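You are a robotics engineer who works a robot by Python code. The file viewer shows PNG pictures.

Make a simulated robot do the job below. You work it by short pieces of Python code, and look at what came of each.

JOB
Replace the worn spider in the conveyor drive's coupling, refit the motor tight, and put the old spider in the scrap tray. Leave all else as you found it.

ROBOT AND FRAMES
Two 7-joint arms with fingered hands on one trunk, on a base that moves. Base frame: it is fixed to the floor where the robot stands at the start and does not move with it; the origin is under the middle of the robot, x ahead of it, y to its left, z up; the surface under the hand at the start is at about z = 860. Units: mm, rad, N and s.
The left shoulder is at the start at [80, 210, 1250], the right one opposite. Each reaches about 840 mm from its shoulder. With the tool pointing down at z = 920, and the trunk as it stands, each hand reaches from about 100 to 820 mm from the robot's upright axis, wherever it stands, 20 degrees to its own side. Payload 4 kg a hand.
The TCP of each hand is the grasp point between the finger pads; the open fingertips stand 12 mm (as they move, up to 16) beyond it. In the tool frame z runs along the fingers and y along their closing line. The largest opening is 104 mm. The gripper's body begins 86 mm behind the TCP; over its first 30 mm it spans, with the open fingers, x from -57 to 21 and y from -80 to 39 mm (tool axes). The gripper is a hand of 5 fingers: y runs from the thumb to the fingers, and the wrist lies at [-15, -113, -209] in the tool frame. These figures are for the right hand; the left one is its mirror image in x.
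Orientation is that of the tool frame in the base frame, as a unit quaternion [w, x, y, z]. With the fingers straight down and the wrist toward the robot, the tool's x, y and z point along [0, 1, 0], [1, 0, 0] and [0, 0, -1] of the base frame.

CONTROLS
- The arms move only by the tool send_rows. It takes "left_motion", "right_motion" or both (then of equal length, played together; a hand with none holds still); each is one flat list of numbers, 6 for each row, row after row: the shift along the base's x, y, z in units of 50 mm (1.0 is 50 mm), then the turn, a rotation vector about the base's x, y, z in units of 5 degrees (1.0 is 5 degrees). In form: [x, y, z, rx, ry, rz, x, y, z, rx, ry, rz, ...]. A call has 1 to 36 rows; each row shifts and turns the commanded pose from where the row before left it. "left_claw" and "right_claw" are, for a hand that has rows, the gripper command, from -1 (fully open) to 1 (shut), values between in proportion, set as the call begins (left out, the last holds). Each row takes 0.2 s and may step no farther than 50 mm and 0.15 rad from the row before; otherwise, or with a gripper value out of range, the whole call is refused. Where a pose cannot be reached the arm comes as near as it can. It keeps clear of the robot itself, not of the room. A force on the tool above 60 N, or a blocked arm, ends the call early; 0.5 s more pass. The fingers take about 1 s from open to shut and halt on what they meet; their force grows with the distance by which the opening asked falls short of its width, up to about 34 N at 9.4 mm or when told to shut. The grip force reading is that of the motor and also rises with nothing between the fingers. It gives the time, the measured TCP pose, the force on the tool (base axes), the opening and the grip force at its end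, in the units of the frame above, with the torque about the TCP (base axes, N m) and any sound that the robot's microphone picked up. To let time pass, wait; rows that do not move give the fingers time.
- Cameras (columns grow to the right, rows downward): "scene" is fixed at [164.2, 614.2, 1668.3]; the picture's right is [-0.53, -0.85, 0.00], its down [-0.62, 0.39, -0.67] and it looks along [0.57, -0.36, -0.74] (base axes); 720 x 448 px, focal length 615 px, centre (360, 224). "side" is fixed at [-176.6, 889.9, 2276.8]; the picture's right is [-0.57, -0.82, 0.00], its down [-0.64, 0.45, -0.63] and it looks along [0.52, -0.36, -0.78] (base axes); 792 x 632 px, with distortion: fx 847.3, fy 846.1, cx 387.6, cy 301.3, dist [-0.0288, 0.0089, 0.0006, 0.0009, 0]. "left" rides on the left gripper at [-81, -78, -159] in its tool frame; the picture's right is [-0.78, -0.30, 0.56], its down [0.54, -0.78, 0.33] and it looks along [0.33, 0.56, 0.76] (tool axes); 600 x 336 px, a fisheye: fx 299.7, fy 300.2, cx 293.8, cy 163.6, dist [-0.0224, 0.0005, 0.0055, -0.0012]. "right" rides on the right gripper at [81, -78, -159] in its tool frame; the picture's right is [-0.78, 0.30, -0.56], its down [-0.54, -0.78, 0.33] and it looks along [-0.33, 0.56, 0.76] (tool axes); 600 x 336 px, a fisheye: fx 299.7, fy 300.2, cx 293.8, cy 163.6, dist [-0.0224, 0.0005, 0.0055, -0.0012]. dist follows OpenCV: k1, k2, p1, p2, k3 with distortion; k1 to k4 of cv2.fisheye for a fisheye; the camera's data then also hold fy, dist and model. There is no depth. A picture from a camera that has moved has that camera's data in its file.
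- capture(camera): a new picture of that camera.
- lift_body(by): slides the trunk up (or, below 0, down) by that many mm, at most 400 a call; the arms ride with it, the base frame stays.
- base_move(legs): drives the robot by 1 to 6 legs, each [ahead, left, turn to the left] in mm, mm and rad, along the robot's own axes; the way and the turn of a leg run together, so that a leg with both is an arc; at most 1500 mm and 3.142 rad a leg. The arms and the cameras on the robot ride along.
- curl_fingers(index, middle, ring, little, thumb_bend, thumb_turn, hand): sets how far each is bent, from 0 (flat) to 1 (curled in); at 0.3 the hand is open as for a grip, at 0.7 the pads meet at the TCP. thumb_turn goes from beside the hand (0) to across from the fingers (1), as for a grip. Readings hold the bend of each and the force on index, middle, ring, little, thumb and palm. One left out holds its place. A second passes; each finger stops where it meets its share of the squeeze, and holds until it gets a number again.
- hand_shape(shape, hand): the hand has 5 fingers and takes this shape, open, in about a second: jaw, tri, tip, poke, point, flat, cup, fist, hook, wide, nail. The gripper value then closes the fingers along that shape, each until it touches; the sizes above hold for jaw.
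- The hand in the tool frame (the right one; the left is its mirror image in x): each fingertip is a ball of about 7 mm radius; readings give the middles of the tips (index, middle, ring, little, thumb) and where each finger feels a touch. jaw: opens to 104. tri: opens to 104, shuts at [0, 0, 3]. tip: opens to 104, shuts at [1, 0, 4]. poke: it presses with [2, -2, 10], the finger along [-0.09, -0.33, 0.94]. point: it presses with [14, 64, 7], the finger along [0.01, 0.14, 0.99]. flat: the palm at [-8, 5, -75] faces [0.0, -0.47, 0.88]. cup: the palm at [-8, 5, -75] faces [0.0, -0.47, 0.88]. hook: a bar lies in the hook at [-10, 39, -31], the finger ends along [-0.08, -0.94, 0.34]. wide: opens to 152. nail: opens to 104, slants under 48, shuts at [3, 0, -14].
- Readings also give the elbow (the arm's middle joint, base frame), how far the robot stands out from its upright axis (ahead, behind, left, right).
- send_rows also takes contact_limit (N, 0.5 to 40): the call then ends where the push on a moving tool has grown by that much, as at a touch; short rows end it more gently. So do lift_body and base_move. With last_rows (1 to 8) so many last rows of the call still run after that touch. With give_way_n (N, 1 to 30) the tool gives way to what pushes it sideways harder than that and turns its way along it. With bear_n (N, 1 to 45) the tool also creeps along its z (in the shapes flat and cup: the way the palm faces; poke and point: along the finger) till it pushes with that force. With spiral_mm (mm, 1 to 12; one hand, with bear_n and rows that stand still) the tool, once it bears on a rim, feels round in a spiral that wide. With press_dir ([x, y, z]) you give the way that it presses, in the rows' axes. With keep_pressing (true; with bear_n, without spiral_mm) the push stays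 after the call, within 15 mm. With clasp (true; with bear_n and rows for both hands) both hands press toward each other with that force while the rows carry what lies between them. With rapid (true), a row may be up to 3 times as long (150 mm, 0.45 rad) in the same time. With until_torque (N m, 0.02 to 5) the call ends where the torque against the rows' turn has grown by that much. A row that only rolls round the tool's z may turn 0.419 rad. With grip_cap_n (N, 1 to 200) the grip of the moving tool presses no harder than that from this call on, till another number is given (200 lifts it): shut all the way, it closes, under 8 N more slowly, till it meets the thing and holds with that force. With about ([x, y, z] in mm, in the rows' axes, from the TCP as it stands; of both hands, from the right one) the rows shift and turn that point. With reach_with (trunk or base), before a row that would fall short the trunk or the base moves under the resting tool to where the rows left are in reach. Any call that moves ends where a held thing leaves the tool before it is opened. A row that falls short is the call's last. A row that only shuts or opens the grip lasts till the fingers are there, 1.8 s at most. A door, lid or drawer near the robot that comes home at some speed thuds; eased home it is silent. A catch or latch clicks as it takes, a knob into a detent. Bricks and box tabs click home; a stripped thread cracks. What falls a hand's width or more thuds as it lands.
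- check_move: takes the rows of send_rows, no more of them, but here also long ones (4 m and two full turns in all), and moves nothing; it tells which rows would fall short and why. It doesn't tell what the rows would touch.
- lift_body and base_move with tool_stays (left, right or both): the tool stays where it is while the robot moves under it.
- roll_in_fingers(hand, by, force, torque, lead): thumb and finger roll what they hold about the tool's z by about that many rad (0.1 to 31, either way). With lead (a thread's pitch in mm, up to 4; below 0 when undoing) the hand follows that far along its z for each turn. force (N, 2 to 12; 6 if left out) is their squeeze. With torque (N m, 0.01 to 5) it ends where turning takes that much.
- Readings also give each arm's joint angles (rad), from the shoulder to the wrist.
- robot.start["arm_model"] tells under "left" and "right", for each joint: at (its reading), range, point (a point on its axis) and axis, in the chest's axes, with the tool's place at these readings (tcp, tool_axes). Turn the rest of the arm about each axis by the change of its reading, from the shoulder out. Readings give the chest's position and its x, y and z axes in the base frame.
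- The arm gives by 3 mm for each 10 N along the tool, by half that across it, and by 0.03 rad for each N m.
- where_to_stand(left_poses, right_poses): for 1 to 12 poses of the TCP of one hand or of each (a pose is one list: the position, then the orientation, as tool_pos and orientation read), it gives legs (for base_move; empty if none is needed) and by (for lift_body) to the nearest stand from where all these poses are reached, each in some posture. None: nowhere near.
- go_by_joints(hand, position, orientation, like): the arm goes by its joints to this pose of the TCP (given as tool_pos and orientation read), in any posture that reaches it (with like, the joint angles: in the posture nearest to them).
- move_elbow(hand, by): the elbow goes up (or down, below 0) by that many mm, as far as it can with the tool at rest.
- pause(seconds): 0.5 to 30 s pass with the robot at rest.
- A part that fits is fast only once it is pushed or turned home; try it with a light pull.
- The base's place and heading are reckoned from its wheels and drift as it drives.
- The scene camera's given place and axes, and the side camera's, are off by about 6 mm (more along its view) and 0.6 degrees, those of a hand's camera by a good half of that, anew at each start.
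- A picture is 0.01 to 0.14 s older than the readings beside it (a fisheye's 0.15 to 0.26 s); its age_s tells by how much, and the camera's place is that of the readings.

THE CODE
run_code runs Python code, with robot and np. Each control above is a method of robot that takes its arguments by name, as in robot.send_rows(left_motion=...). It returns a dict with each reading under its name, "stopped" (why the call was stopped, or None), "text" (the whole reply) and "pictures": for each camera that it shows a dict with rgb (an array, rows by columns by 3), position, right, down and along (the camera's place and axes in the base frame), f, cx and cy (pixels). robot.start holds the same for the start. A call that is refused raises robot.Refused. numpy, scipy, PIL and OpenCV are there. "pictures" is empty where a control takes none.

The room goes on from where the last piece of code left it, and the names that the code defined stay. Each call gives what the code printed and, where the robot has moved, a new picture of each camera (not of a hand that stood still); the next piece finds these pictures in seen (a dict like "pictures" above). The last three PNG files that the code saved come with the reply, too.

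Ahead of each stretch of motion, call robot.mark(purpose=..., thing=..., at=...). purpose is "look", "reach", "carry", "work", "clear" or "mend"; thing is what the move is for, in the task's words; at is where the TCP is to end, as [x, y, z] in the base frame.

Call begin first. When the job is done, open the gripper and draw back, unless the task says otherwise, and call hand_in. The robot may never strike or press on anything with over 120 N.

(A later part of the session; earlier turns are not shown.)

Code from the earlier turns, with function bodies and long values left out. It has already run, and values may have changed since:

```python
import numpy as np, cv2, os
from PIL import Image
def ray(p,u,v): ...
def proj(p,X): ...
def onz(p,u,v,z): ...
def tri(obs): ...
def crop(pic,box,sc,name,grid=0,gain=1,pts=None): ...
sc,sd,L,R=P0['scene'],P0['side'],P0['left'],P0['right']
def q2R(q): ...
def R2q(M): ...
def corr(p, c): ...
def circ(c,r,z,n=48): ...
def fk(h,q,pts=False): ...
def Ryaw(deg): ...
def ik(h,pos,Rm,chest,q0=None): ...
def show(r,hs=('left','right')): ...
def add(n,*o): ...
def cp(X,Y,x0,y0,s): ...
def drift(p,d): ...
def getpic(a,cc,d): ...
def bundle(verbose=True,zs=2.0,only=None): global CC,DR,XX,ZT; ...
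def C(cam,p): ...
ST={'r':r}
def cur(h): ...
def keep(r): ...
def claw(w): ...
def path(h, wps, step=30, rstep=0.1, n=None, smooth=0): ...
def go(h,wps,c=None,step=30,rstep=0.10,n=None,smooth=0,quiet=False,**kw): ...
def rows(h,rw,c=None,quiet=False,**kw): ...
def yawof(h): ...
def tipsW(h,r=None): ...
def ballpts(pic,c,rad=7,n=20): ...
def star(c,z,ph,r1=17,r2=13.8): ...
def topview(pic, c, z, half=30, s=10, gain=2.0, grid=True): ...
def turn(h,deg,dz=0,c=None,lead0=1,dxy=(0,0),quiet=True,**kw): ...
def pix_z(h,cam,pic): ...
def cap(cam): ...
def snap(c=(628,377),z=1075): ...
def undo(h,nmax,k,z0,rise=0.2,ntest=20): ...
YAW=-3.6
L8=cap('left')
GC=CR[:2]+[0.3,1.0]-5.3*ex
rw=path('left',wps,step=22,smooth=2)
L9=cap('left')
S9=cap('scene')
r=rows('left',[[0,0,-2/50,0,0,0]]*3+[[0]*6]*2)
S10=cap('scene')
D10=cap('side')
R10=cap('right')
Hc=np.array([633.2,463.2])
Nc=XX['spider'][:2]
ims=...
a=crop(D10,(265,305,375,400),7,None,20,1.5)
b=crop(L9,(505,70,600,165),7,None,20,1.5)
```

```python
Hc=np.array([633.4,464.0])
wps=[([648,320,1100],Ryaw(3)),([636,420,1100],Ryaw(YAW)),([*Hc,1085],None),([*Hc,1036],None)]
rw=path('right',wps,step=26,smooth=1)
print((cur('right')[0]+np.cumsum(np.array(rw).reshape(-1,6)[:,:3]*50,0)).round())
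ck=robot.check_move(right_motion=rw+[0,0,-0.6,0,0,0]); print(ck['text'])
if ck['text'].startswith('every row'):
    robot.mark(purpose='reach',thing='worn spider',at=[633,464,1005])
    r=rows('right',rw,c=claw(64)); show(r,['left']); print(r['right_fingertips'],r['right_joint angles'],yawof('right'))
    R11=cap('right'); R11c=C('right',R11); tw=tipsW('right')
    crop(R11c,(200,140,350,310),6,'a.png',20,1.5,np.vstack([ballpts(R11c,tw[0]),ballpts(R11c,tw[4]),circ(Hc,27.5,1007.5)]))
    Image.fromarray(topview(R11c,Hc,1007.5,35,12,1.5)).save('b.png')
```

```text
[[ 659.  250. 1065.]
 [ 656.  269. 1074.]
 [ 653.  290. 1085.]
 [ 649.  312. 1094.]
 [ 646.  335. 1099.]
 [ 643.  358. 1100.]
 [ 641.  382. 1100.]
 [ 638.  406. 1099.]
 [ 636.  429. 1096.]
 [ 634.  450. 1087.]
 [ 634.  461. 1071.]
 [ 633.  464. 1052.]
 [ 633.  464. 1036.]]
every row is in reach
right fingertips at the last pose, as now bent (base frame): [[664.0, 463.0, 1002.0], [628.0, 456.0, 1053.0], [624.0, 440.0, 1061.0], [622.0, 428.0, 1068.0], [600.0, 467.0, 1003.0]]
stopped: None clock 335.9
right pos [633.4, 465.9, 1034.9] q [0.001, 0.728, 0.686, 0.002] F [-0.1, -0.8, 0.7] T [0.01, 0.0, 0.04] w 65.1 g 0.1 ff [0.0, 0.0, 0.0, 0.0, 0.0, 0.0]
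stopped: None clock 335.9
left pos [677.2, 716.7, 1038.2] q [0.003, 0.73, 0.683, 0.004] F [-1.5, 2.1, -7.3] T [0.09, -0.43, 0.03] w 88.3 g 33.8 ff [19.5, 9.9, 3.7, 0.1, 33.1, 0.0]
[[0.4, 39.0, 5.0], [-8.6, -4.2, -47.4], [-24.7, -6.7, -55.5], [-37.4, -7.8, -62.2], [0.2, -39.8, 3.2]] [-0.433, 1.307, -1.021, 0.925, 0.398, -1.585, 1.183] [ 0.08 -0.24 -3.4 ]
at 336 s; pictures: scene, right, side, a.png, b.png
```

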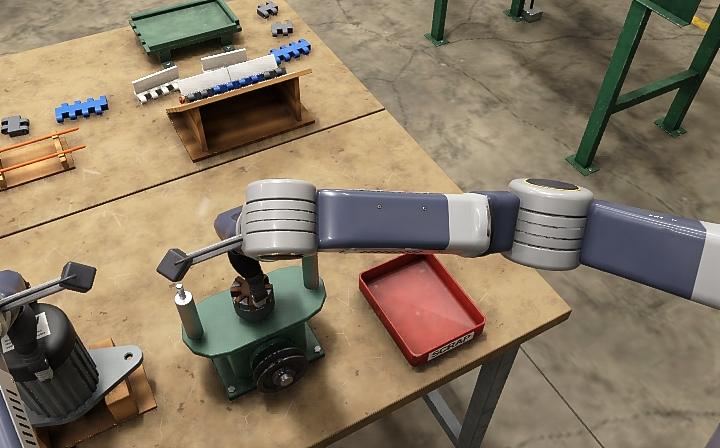

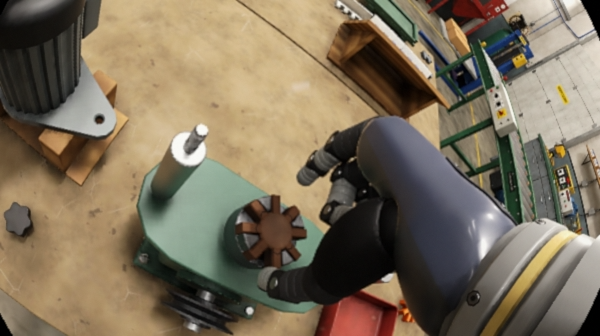

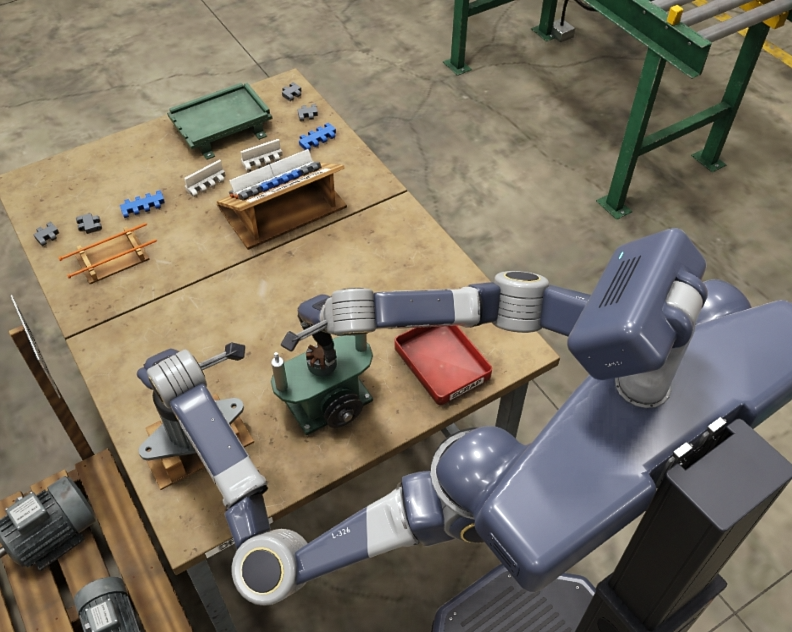

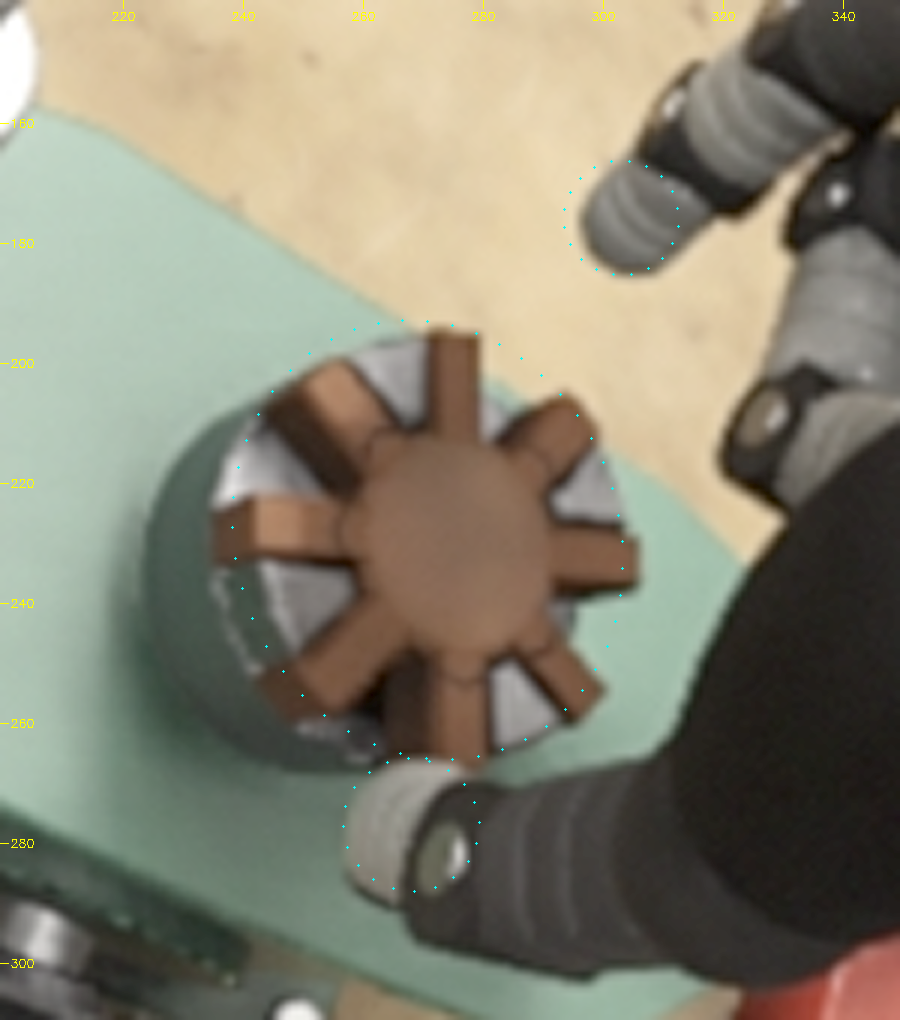

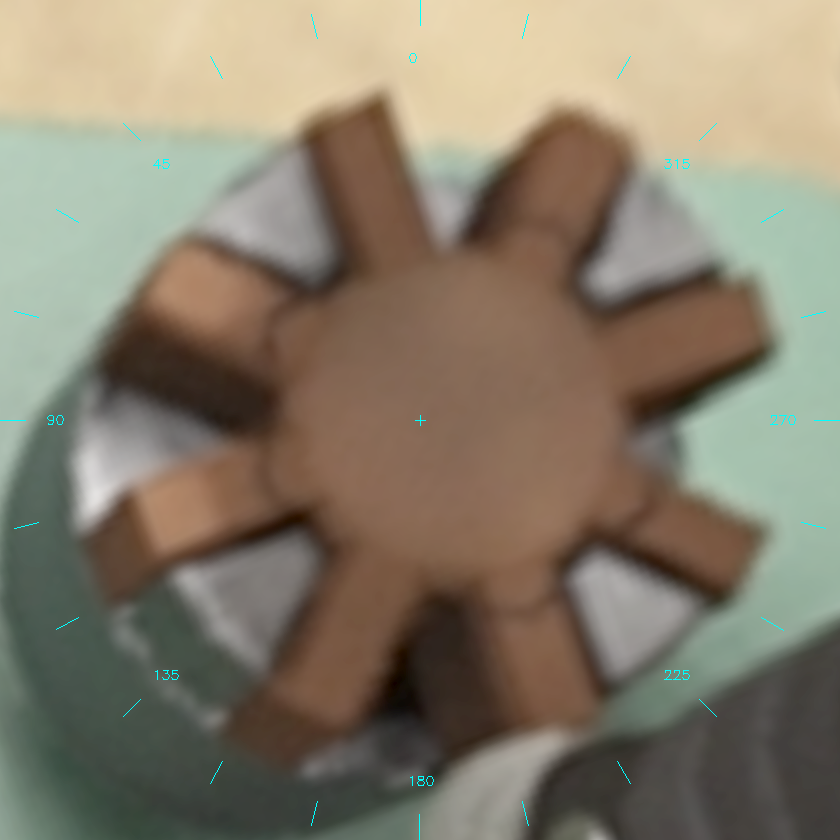

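```python
Hc=np.array([633.4,463.2])
r=go('right',[([*Hc,1016],Ryaw(YAW))],step=10)
r=go('right',[([*Hc,1006],Ryaw(YAW))],step=4,contact_limit=3)
r=rows('right',[[0]*6]*3,c=claw(30),grip_cap_n=12); print(r['right_mean force'],r['right_fingertips'],r['right_touch'],yawof('right'))
R12=cap('right'); R12c=C('right',R12)
crop(R12c,(220,140,370,310),6,'a.png',20,1.5)
```

```text
stopped: None clock 337.5
right pos [632.5, 461.2, 1016.2] q [0.001, 0.731, 0.682, 0.001] F [0.2, -0.2, 0.5] T [0.04, -0.02, -0.01] w 65.1 g 0.1 ff [0.0, 0.0, 0.0, 0.0, 0.0, 0.0]
stopped: None clock 338.6
right pos [633.4, 463.7, 1006.0] q [0.0, 0.728, 0.686, -0.001] F [0.6, -0.7, 0.5] T [0.0, 0.01, -0.01] w 65.1 g 0.0 ff [0.0, 0.1, 0.1, 0.1, 0.0, 0.0]
stopped: None clock 340.3
right pos [634.4, 463.1, 1006.5] q [0.001, 0.729, 0.685, 0.0] F [3.2, -1.7, 0.8] T [0.01, 0.0, -0.01] w 32.6 g 10.2 ff [11.3, 0.1, 0.0, 0.0, 8.4, 0.1]
[1.89, -1.26, 0.05] [[0.1, 20.5, 3.2], [-8.3, -3.9, -56.7], [-25.0, -5.7, -62.9], [-36.7, -5.8, -69.2], [-0.8, -20.7, 1.9]] [[-0.1, 20.4, 4.0], None, None, None, [-0.1, -21.7, 3.7]] [-0.08 -0.08 -3.56]
at 340 s; pictures: scene, right, side, a.png
```

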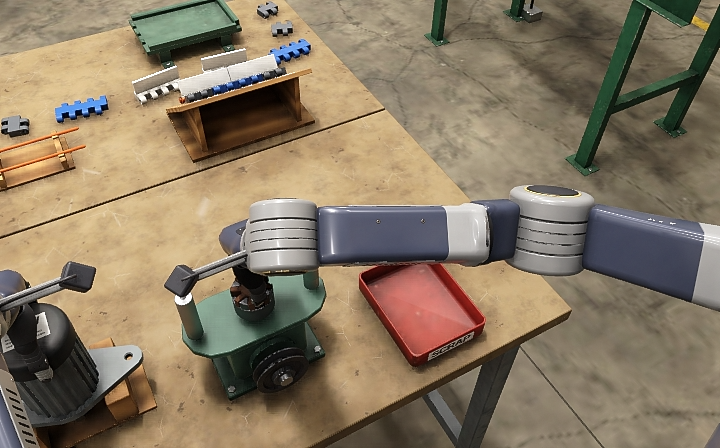

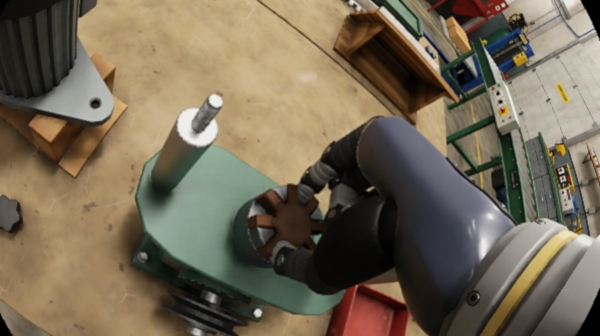

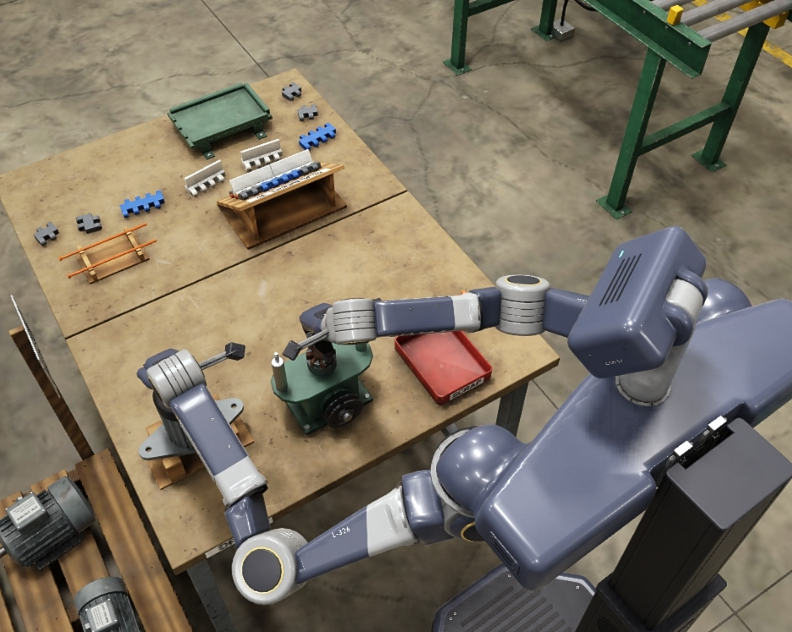

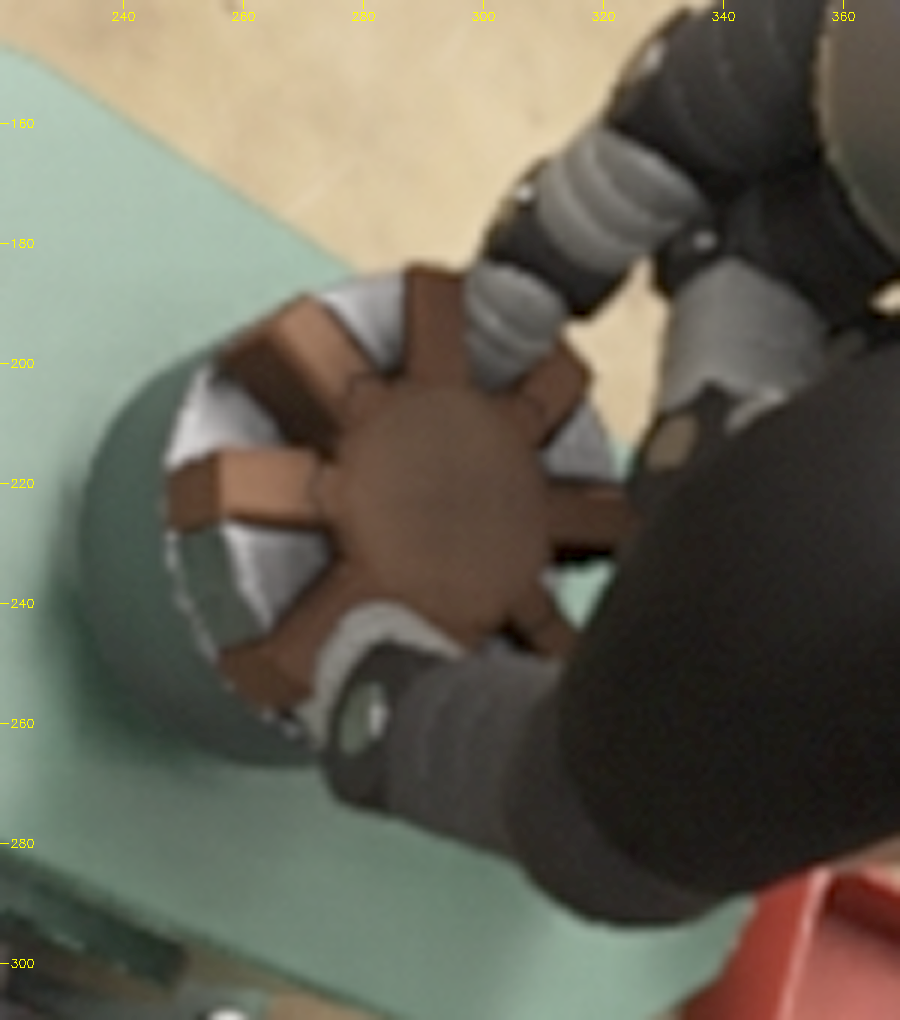

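```python
HUBPOSE=cur('right'); HUBTIPS=ST['r']['right_fingertips']
robot.mark(purpose='carry',thing='worn spider',at=[580,222,880])
r=rows('right',[[0.3/50,-0.2/50,2/50,0,0,0]]+[[0,0,3/50,0,0,0]]*2+[[0,0,5/50,0,0,0]]*4)
print(r['right_fingertips'])
R13=cap('right'); crop(R13,(200,140,370,310),6,'a.png',20,1.5)
```

```text
stopped: None clock 342.0
right pos [633.3, 464.2, 1035.5] q [0.0, 0.728, 0.686, -0.002] F [-0.2, 0.4, -0.3] T [-0.02, 0.0, 0.01] w 30.9 g 2.1 ff [6.0, 0.1, 0.1, 0.1, 4.3, 0.1]
[[0.9, 21.1, 3.5], [-9.5, -3.3, -53.6], [-24.7, -5.9, -59.7], [-36.3, -7.3, -65.9], [-0.1, -23.1, 3.1]]
at 342 s; pictures: scene, right, side, a.png
```

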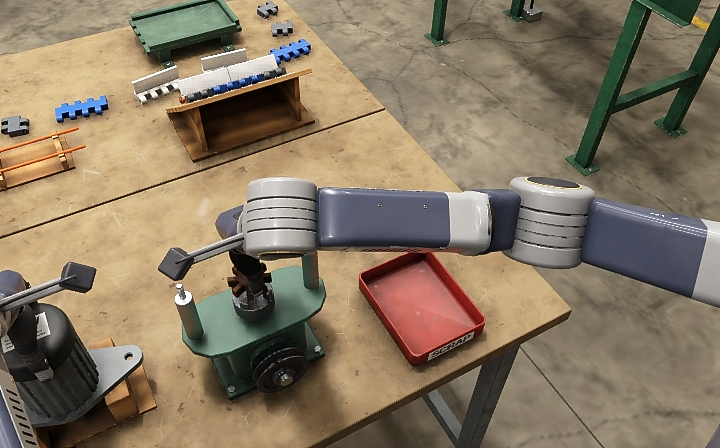

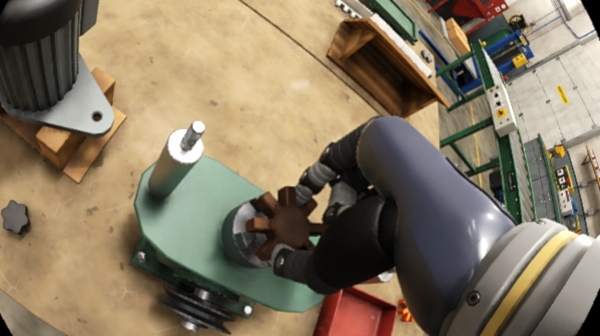

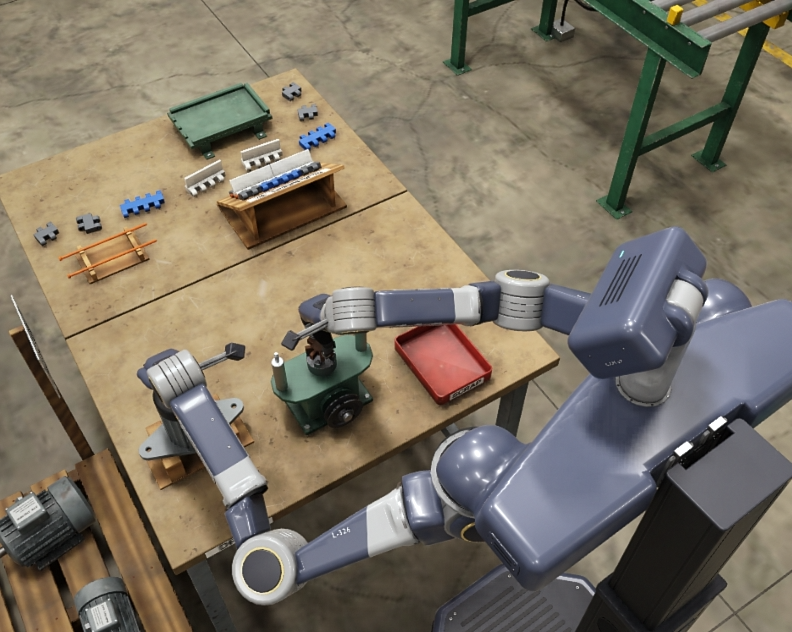

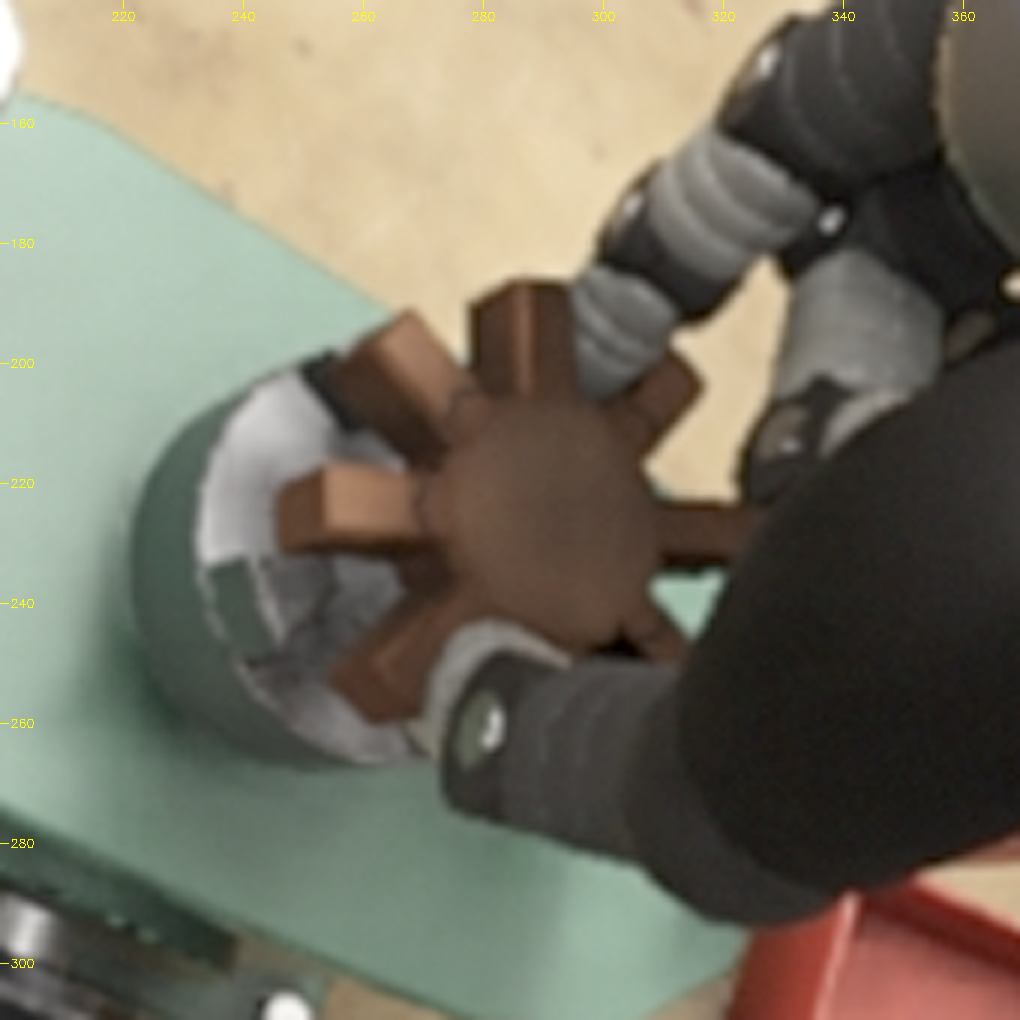

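```python
Sx=C('scene',sc); tc=np.array([onz(Sx,u,v,892) for u,v in [(358,274),(426,244),(486,319),(414,357)]]); print(tc.round()); TC=tc.mean(0)[:2]+[5,0]
p,Rm=cur('right')
wps=[([p[0],p[1],1088],None),([628,420,1104],None),([605,320,1098],None),([TC[0],TC[1]+10,1010],None),([*TC,950],None),([*TC,890],None)]
rw=path('right',wps,step=30,smooth=1)
print((p+np.cumsum(np.array(rw).reshape(-1,6)[:,:3]*50,0)).round())
ck=robot.check_move(right_motion=rw); print(ck['text'][:60])
if ck['text'].startswith('every row'):
    r=rows('right',rw,c=claw(26))
    if not r['stopped']:
        r=rows('right',[[0,0,-4/50,0,0,0]]*2+[[0,0,-2/50,0,0,0]]*5,contact_limit=2.5)
```

```text
[[650. 283. 892.]
 [643. 155. 892.]
 [479. 166. 892.]
 [484. 295. 892.]]
[[ 633.  464. 1053.]
 [ 633.  461. 1074.]
 [ 631.  448. 1091.]
 [ 628.  426. 1100.]
 [ 623.  400. 1102.]
 [ 618.  375. 1101.]
 [ 612.  349. 1100.]
 [ 605.  325. 1095.]
 [ 598.  305. 1082.]
 [ 591.  287. 1064.]
 [ 584.  270. 1046.]
 [ 576.  252. 1028.]
 [ 571.  238. 1007.]
 [ 569.  230.  983.]
 [ 569.  227.  957.]
 [ 569.  225.  931.]
 [ 569.  225.  907.]
 [ 569.  225.  890.]]
every row is in reach
right fingertips at the last pose, as 
stopped: None clock 346.0
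right pos [569.5, 223.9, 889.4] q [0.0, 0.728, 0.686, -0.002] F [0.5, -0.2, 0.1] T [-0.05, -0.02, -0.02] w 27.4 g 2.8 ff [6.7, 0.1, 0.1, 0.0, 5.2, 0.1]
stopped: stopped in row 7 (right hand): the force on the tool changed by as much as was asked; the commanded pose now lies on the row's line, as far along as the tool got clock 347.9
right pos [570.1, 223.2, 876.5] q [0.0, 0.728, 0.686, -0.002] F [0.2, 1.4, 1.0] T [0.01, -0.02, -0.03] w 26.5 g 4.3 ff [8.4, 0.1, 0.1, 0.0, 6.4, 0.0]
at 348 s; pictures: scene, right, side
```

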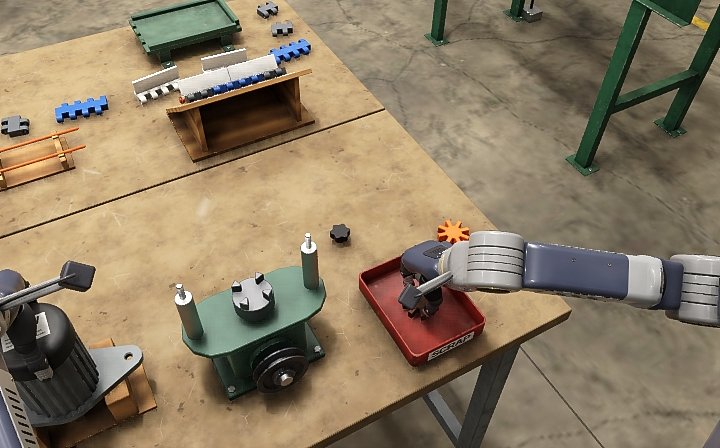

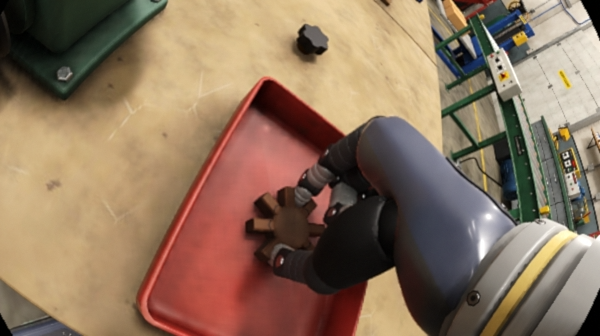

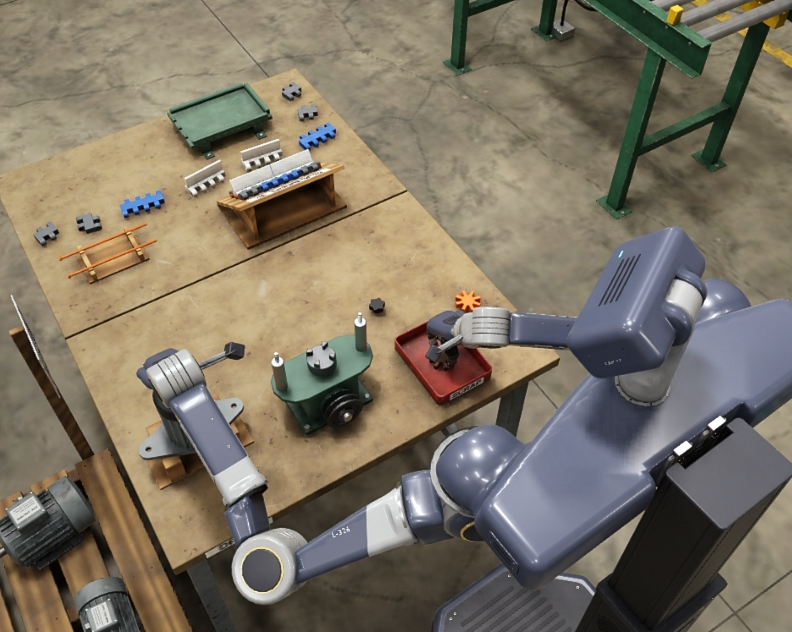

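```python
S14=seen['scene'];D14=seen['side']
robot.mark(purpose='clear',thing='worn spider',at=[570,223,905])
r=rows('right',[[0]*6,[0,0,.15,0,0,0],[0,0,.4,0,0,0]],c=claw(64))
Nc=np.array([651.5,89.8])
robot.mark(purpose='reach',thing='new spider',at=[651,90,873])
p,Rm=cur('right')
wps=[([p[0]+8,p[1]-12,935],None),([635,115,935],Ryaw(6)),([*Nc,920],Ryaw(7.3)),([*Nc,901],None)]
r=go('right',wps,step=24,smooth=1); print(yawof('right'))
R15=cap('right'); R15c=C('right',R15); tw=tipsW('right')
crop(R15c,(200,140,350,310),6,'a.png',20,1.,np.vstack([ballpts(R15c,tw[0]),ballpts(R15c,tw[4]),circ(Nc,27.5,874)]))
Image.fromarray(topview(R15c,Nc,874,35,12,1.)).save('b.png')
ims=[topview(C('scene',S14),[633.3,462.5],1004,35,9,1.5),topview(C('side',D14),[633.3,462.5],1004,35,9,1.5)]
Image.fromarray(np.hstack(ims)).save('c.png')
```

```text
stopped: None clock 349.6
right pos [570.5, 225.1, 904.1] q [-0.001, 0.728, 0.686, -0.003] F [0.2, 0.2, 0.5] T [-0.03, 0.0, -0.02] w 64.8 g 0.1 ff [0.1, 0.1, 0.0, 0.0, 0.0, 0.0]
stopped: None clock 352.0
right pos [650.3, 88.5, 900.6] q [-0.001, 0.661, 0.751, 0.001] F [-0.5, 1.1, 0.4] T [0.04, 0.01, 0.0] w 64.8 g 0.1 ff [0.0, 0.0, 0.0, 0.0, 0.1, 0.0]
[0.16 0.   7.29]
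at 352 s; pictures: scene, right, side, a.png, b.png, c.png
```

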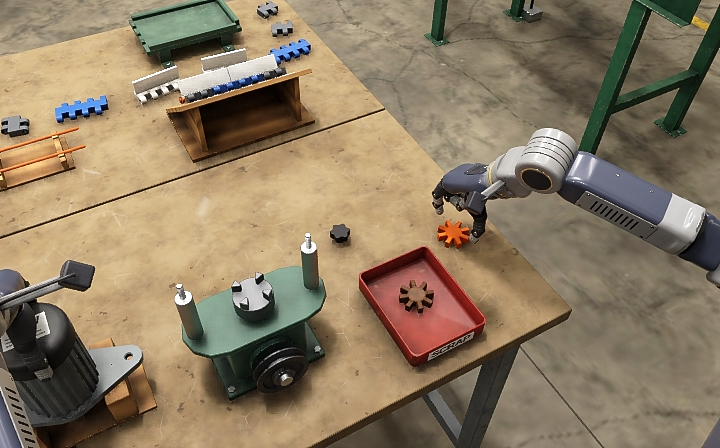

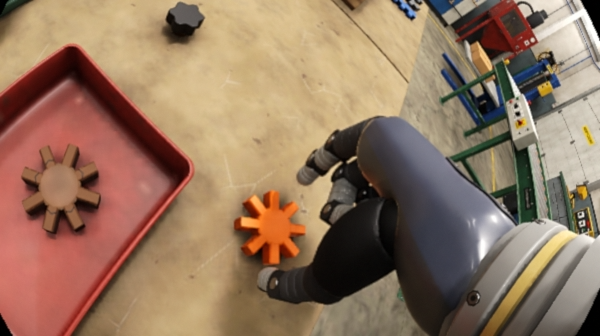

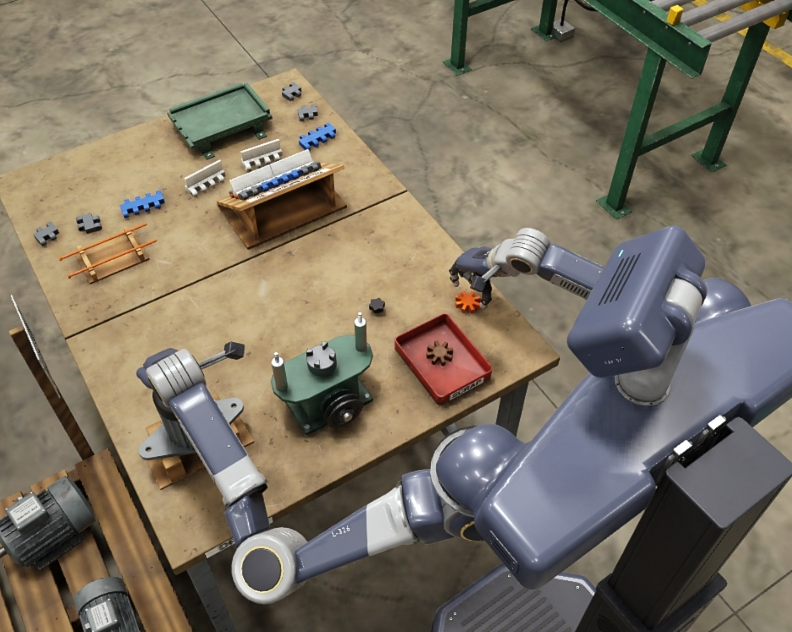

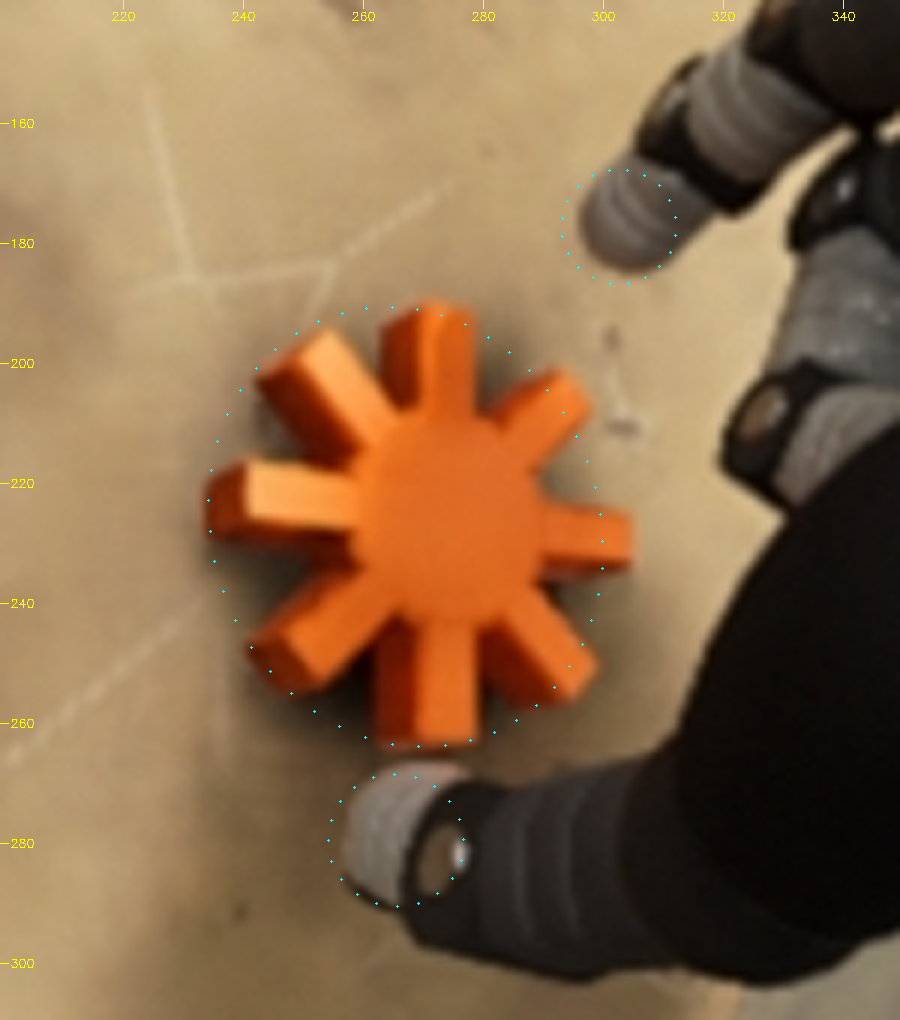

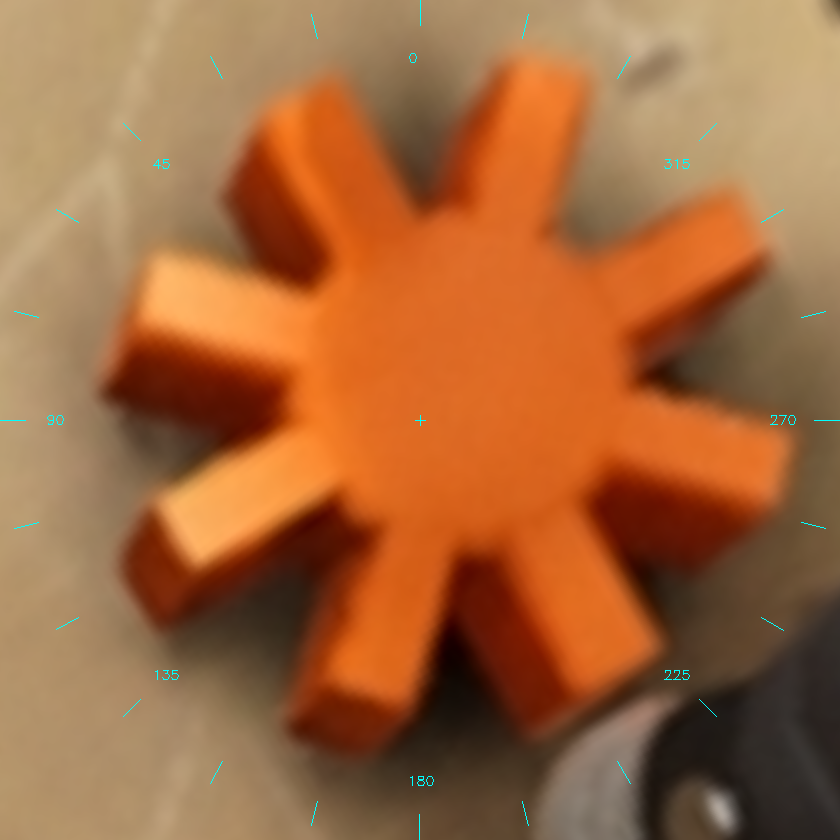

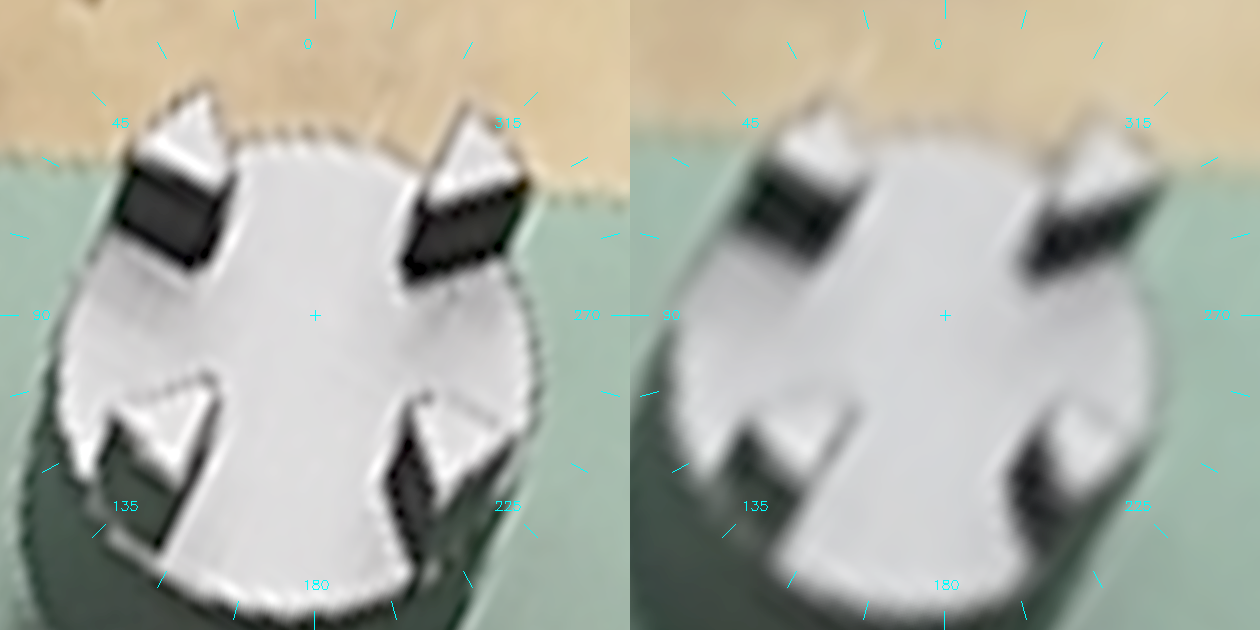

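```python
Nc=np.array([655.3,87.6])
r=go('right',[([*Nc,885],Ryaw(7.1)),([*Nc,873.3],None)],step=7)
r=rows('right',[[0]*6]*3,c=claw(24),grip_cap_n=12); print(r['right_mean force'],r['right_fingertips'],r['right_touch'],yawof('right'))
R16=cap('right')
Image.fromarray(np.hstack([crop(R12,(235,160,345,290),7,None,20,1.5),crop(R16,(235,160,345,290),7,None,20,1.2)])).save('a.png')
```

```text
stopped: None clock 353.6
right pos [654.7, 87.8, 872.8] q [0.002, 0.661, 0.75, -0.002] F [0.3, -1.5, 0.2] T [0.0, 0.03, 0.02] w 64.8 g 0.0 ff [0.1, 0.0, 0.0, 0.0, 0.0, 0.1]
stopped: None clock 355.1
right pos [654.7, 87.9, 873.1] q [0.002, 0.662, 0.749, -0.002] F [0.3, 0.4, 1.2] T [0.03, 0.02, 0.01] w 27.5 g 12.0 ff [12.6, 0.0, 0.0, 0.0, 12.3, 0.1]
[-0.06, 0.22, 0.39] [[1.5, 16.1, 3.2], [-8.5, -2.6, -52.8], [-25.0, -8.2, -60.9], [-35.4, -7.8, -65.8], [0.5, -22.8, 2.9]] [[-0.3, 14.4, 4.0], None, None, None, [-0.1, -23.1, 3.2]] [-0.32  0.    7.06]
at 355 s; pictures: scene, right, side, a.png
```

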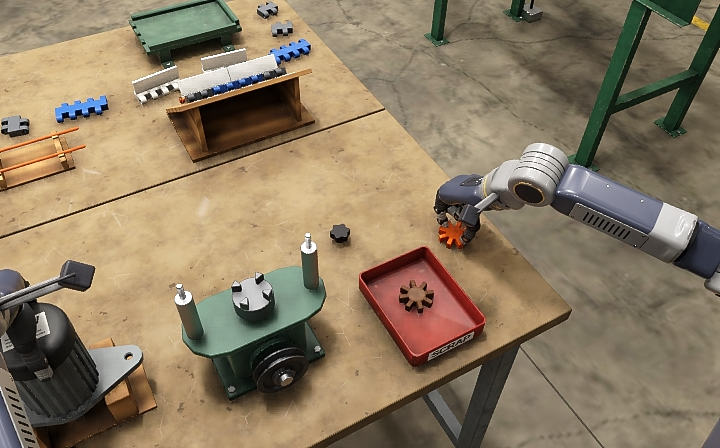

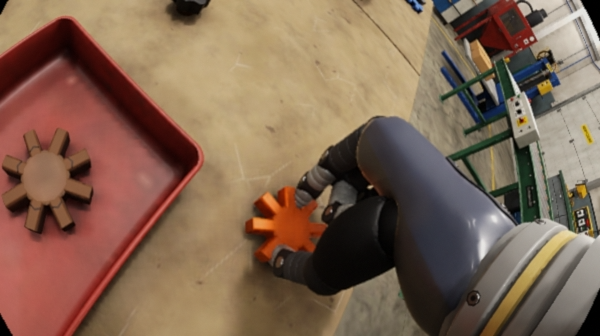

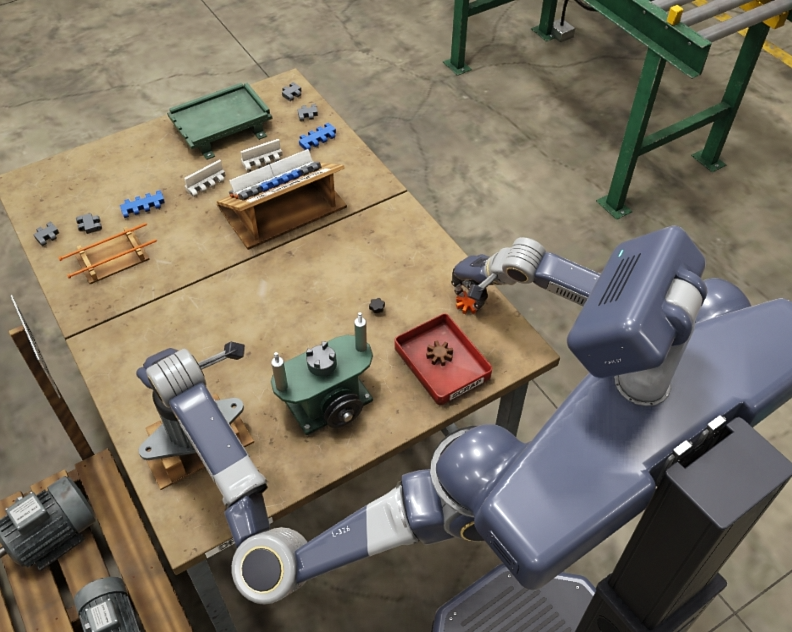

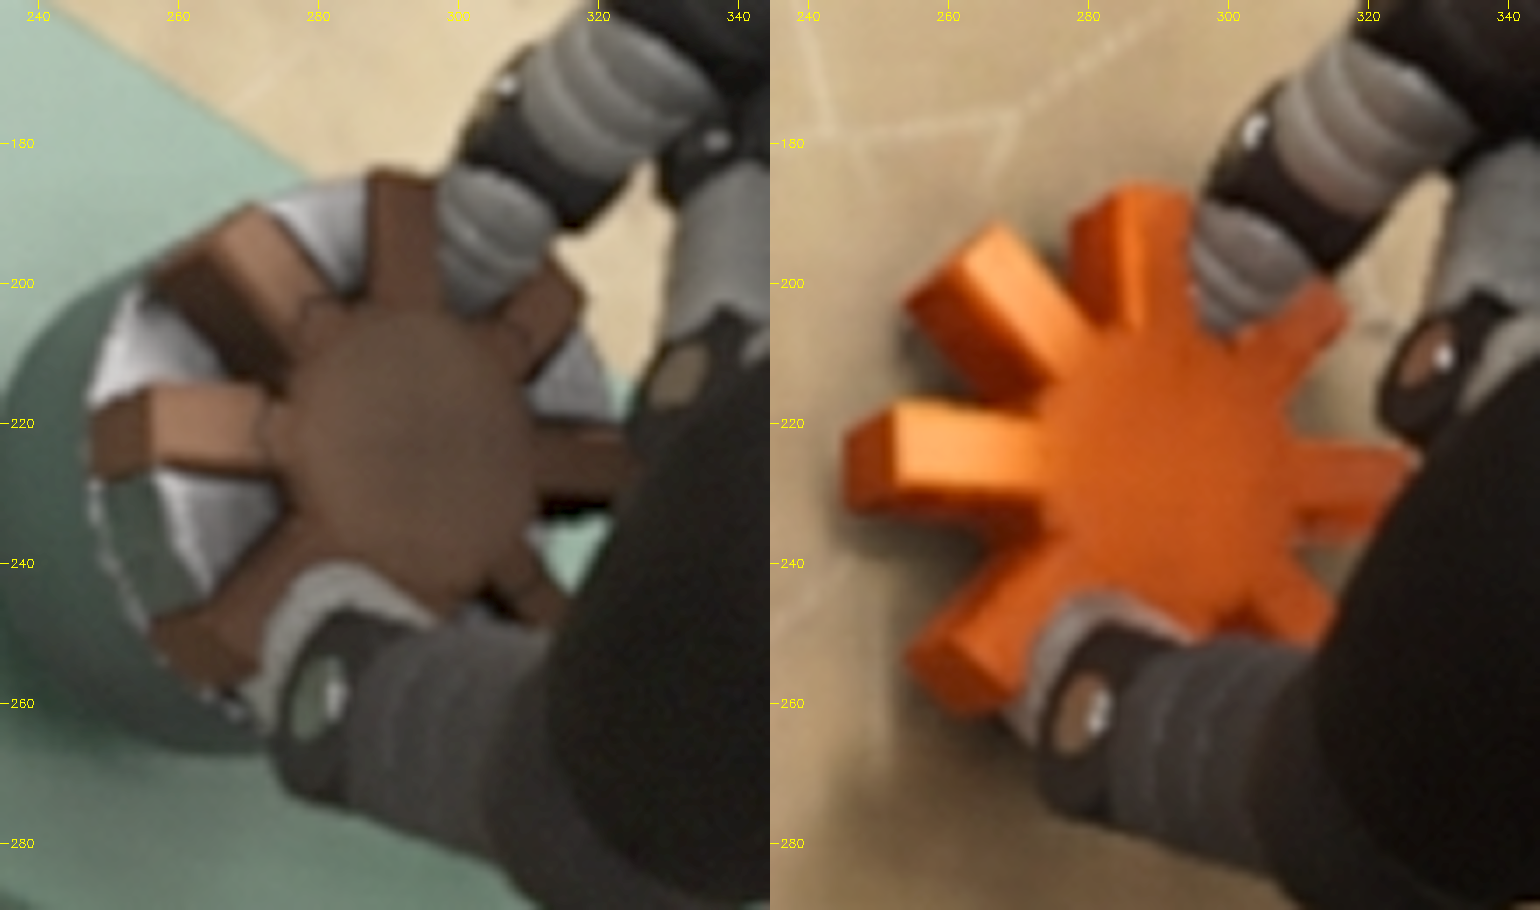

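```python
robot.mark(purpose='carry',thing='new spider',at=[636,463,1006])
p,Rm=cur('right'); T0=np.array([636.3,463.0])
r=rows('right',[[0,0,4/50,0,0,0],[0,0,10/50,0,0,0]],quiet=True)
wps=[([p[0],p[1]+5,940],None),([645,230,1060],Ryaw(3)),([638,320,1104],Ryaw(0)),([636,425,1104],Ryaw(YAW)),([*T0,1085],None),([*T0,1024],None)]
rw=path('right',wps,step=30,smooth=1)
print((cur('right')[0]+np.cumsum(np.array(rw).reshape(-1,6)[:,:3]*50,0)).round()[6:])
ck=robot.check_move(right_motion=rw); print(ck['text'][:60])
if ck['text'].startswith('every row') and r['right_finger forces'][0]>2:
    r=rows('right',rw); print(r['right_fingertips'],yawof('right'))
    R17=cap('right'); S17=cap('scene'); D17=cap('side')
    Image.fromarray(np.hstack([crop(R12,(225,160,345,290),7,None,20,1.5),crop(R17,(225,160,345,290),7,None,20,1.2)])).save('a.png')
    Image.fromarray(np.hstack([crop(S17,(220,250,290,330),10,None,20,1.5),crop(D17,(295,325,350,385),13,None,20,1.5)[:800].repeat(1,0) if False else cv2.resize(crop(D17,(295,325,350,385),13,None,20,1.5),(733,800))])).save('b.png')
```

```text
[[ 648.  186. 1022.]
 [ 647.  207. 1040.]
 [ 645.  228. 1056.]
 [ 643.  251. 1070.]
 [ 642.  275. 1082.]
 [ 640.  299. 1093.]
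 [ 638.  325. 1101.]
 [ 637.  351. 1104.]
 [ 637.  378. 1104.]
 [ 636.  405. 1103.]
 [ 636.  431. 1099.]
 [ 636.  452. 1086.]
 [ 636.  461. 1065.]
 [ 636.  463. 1042.]
 [ 636.  463. 1024.]]
every row is in reach
right fingertips at the last pose, as 
stopped: None clock 361.5
right pos [635.3, 463.2, 1021.7] q [0.0, 0.731, 0.682, 0.003] F [0.1, 0.3, -0.1] T [-0.02, -0.02, 0.0] w 27.3 g 11.3 ff [13.1, 0.0, 0.1, 0.0, 12.2, 0.0]
[[0.7, 16.7, 2.8], [-7.7, -1.9, -59.0], [-25.3, -3.7, -65.5], [-37.3, -5.9, -71.4], [-0.4, -22.2, 2.3]] [ 0.24 -0.24 -3.97]
at 361 s; pictures: scene, right, side, a.png, b.png
```

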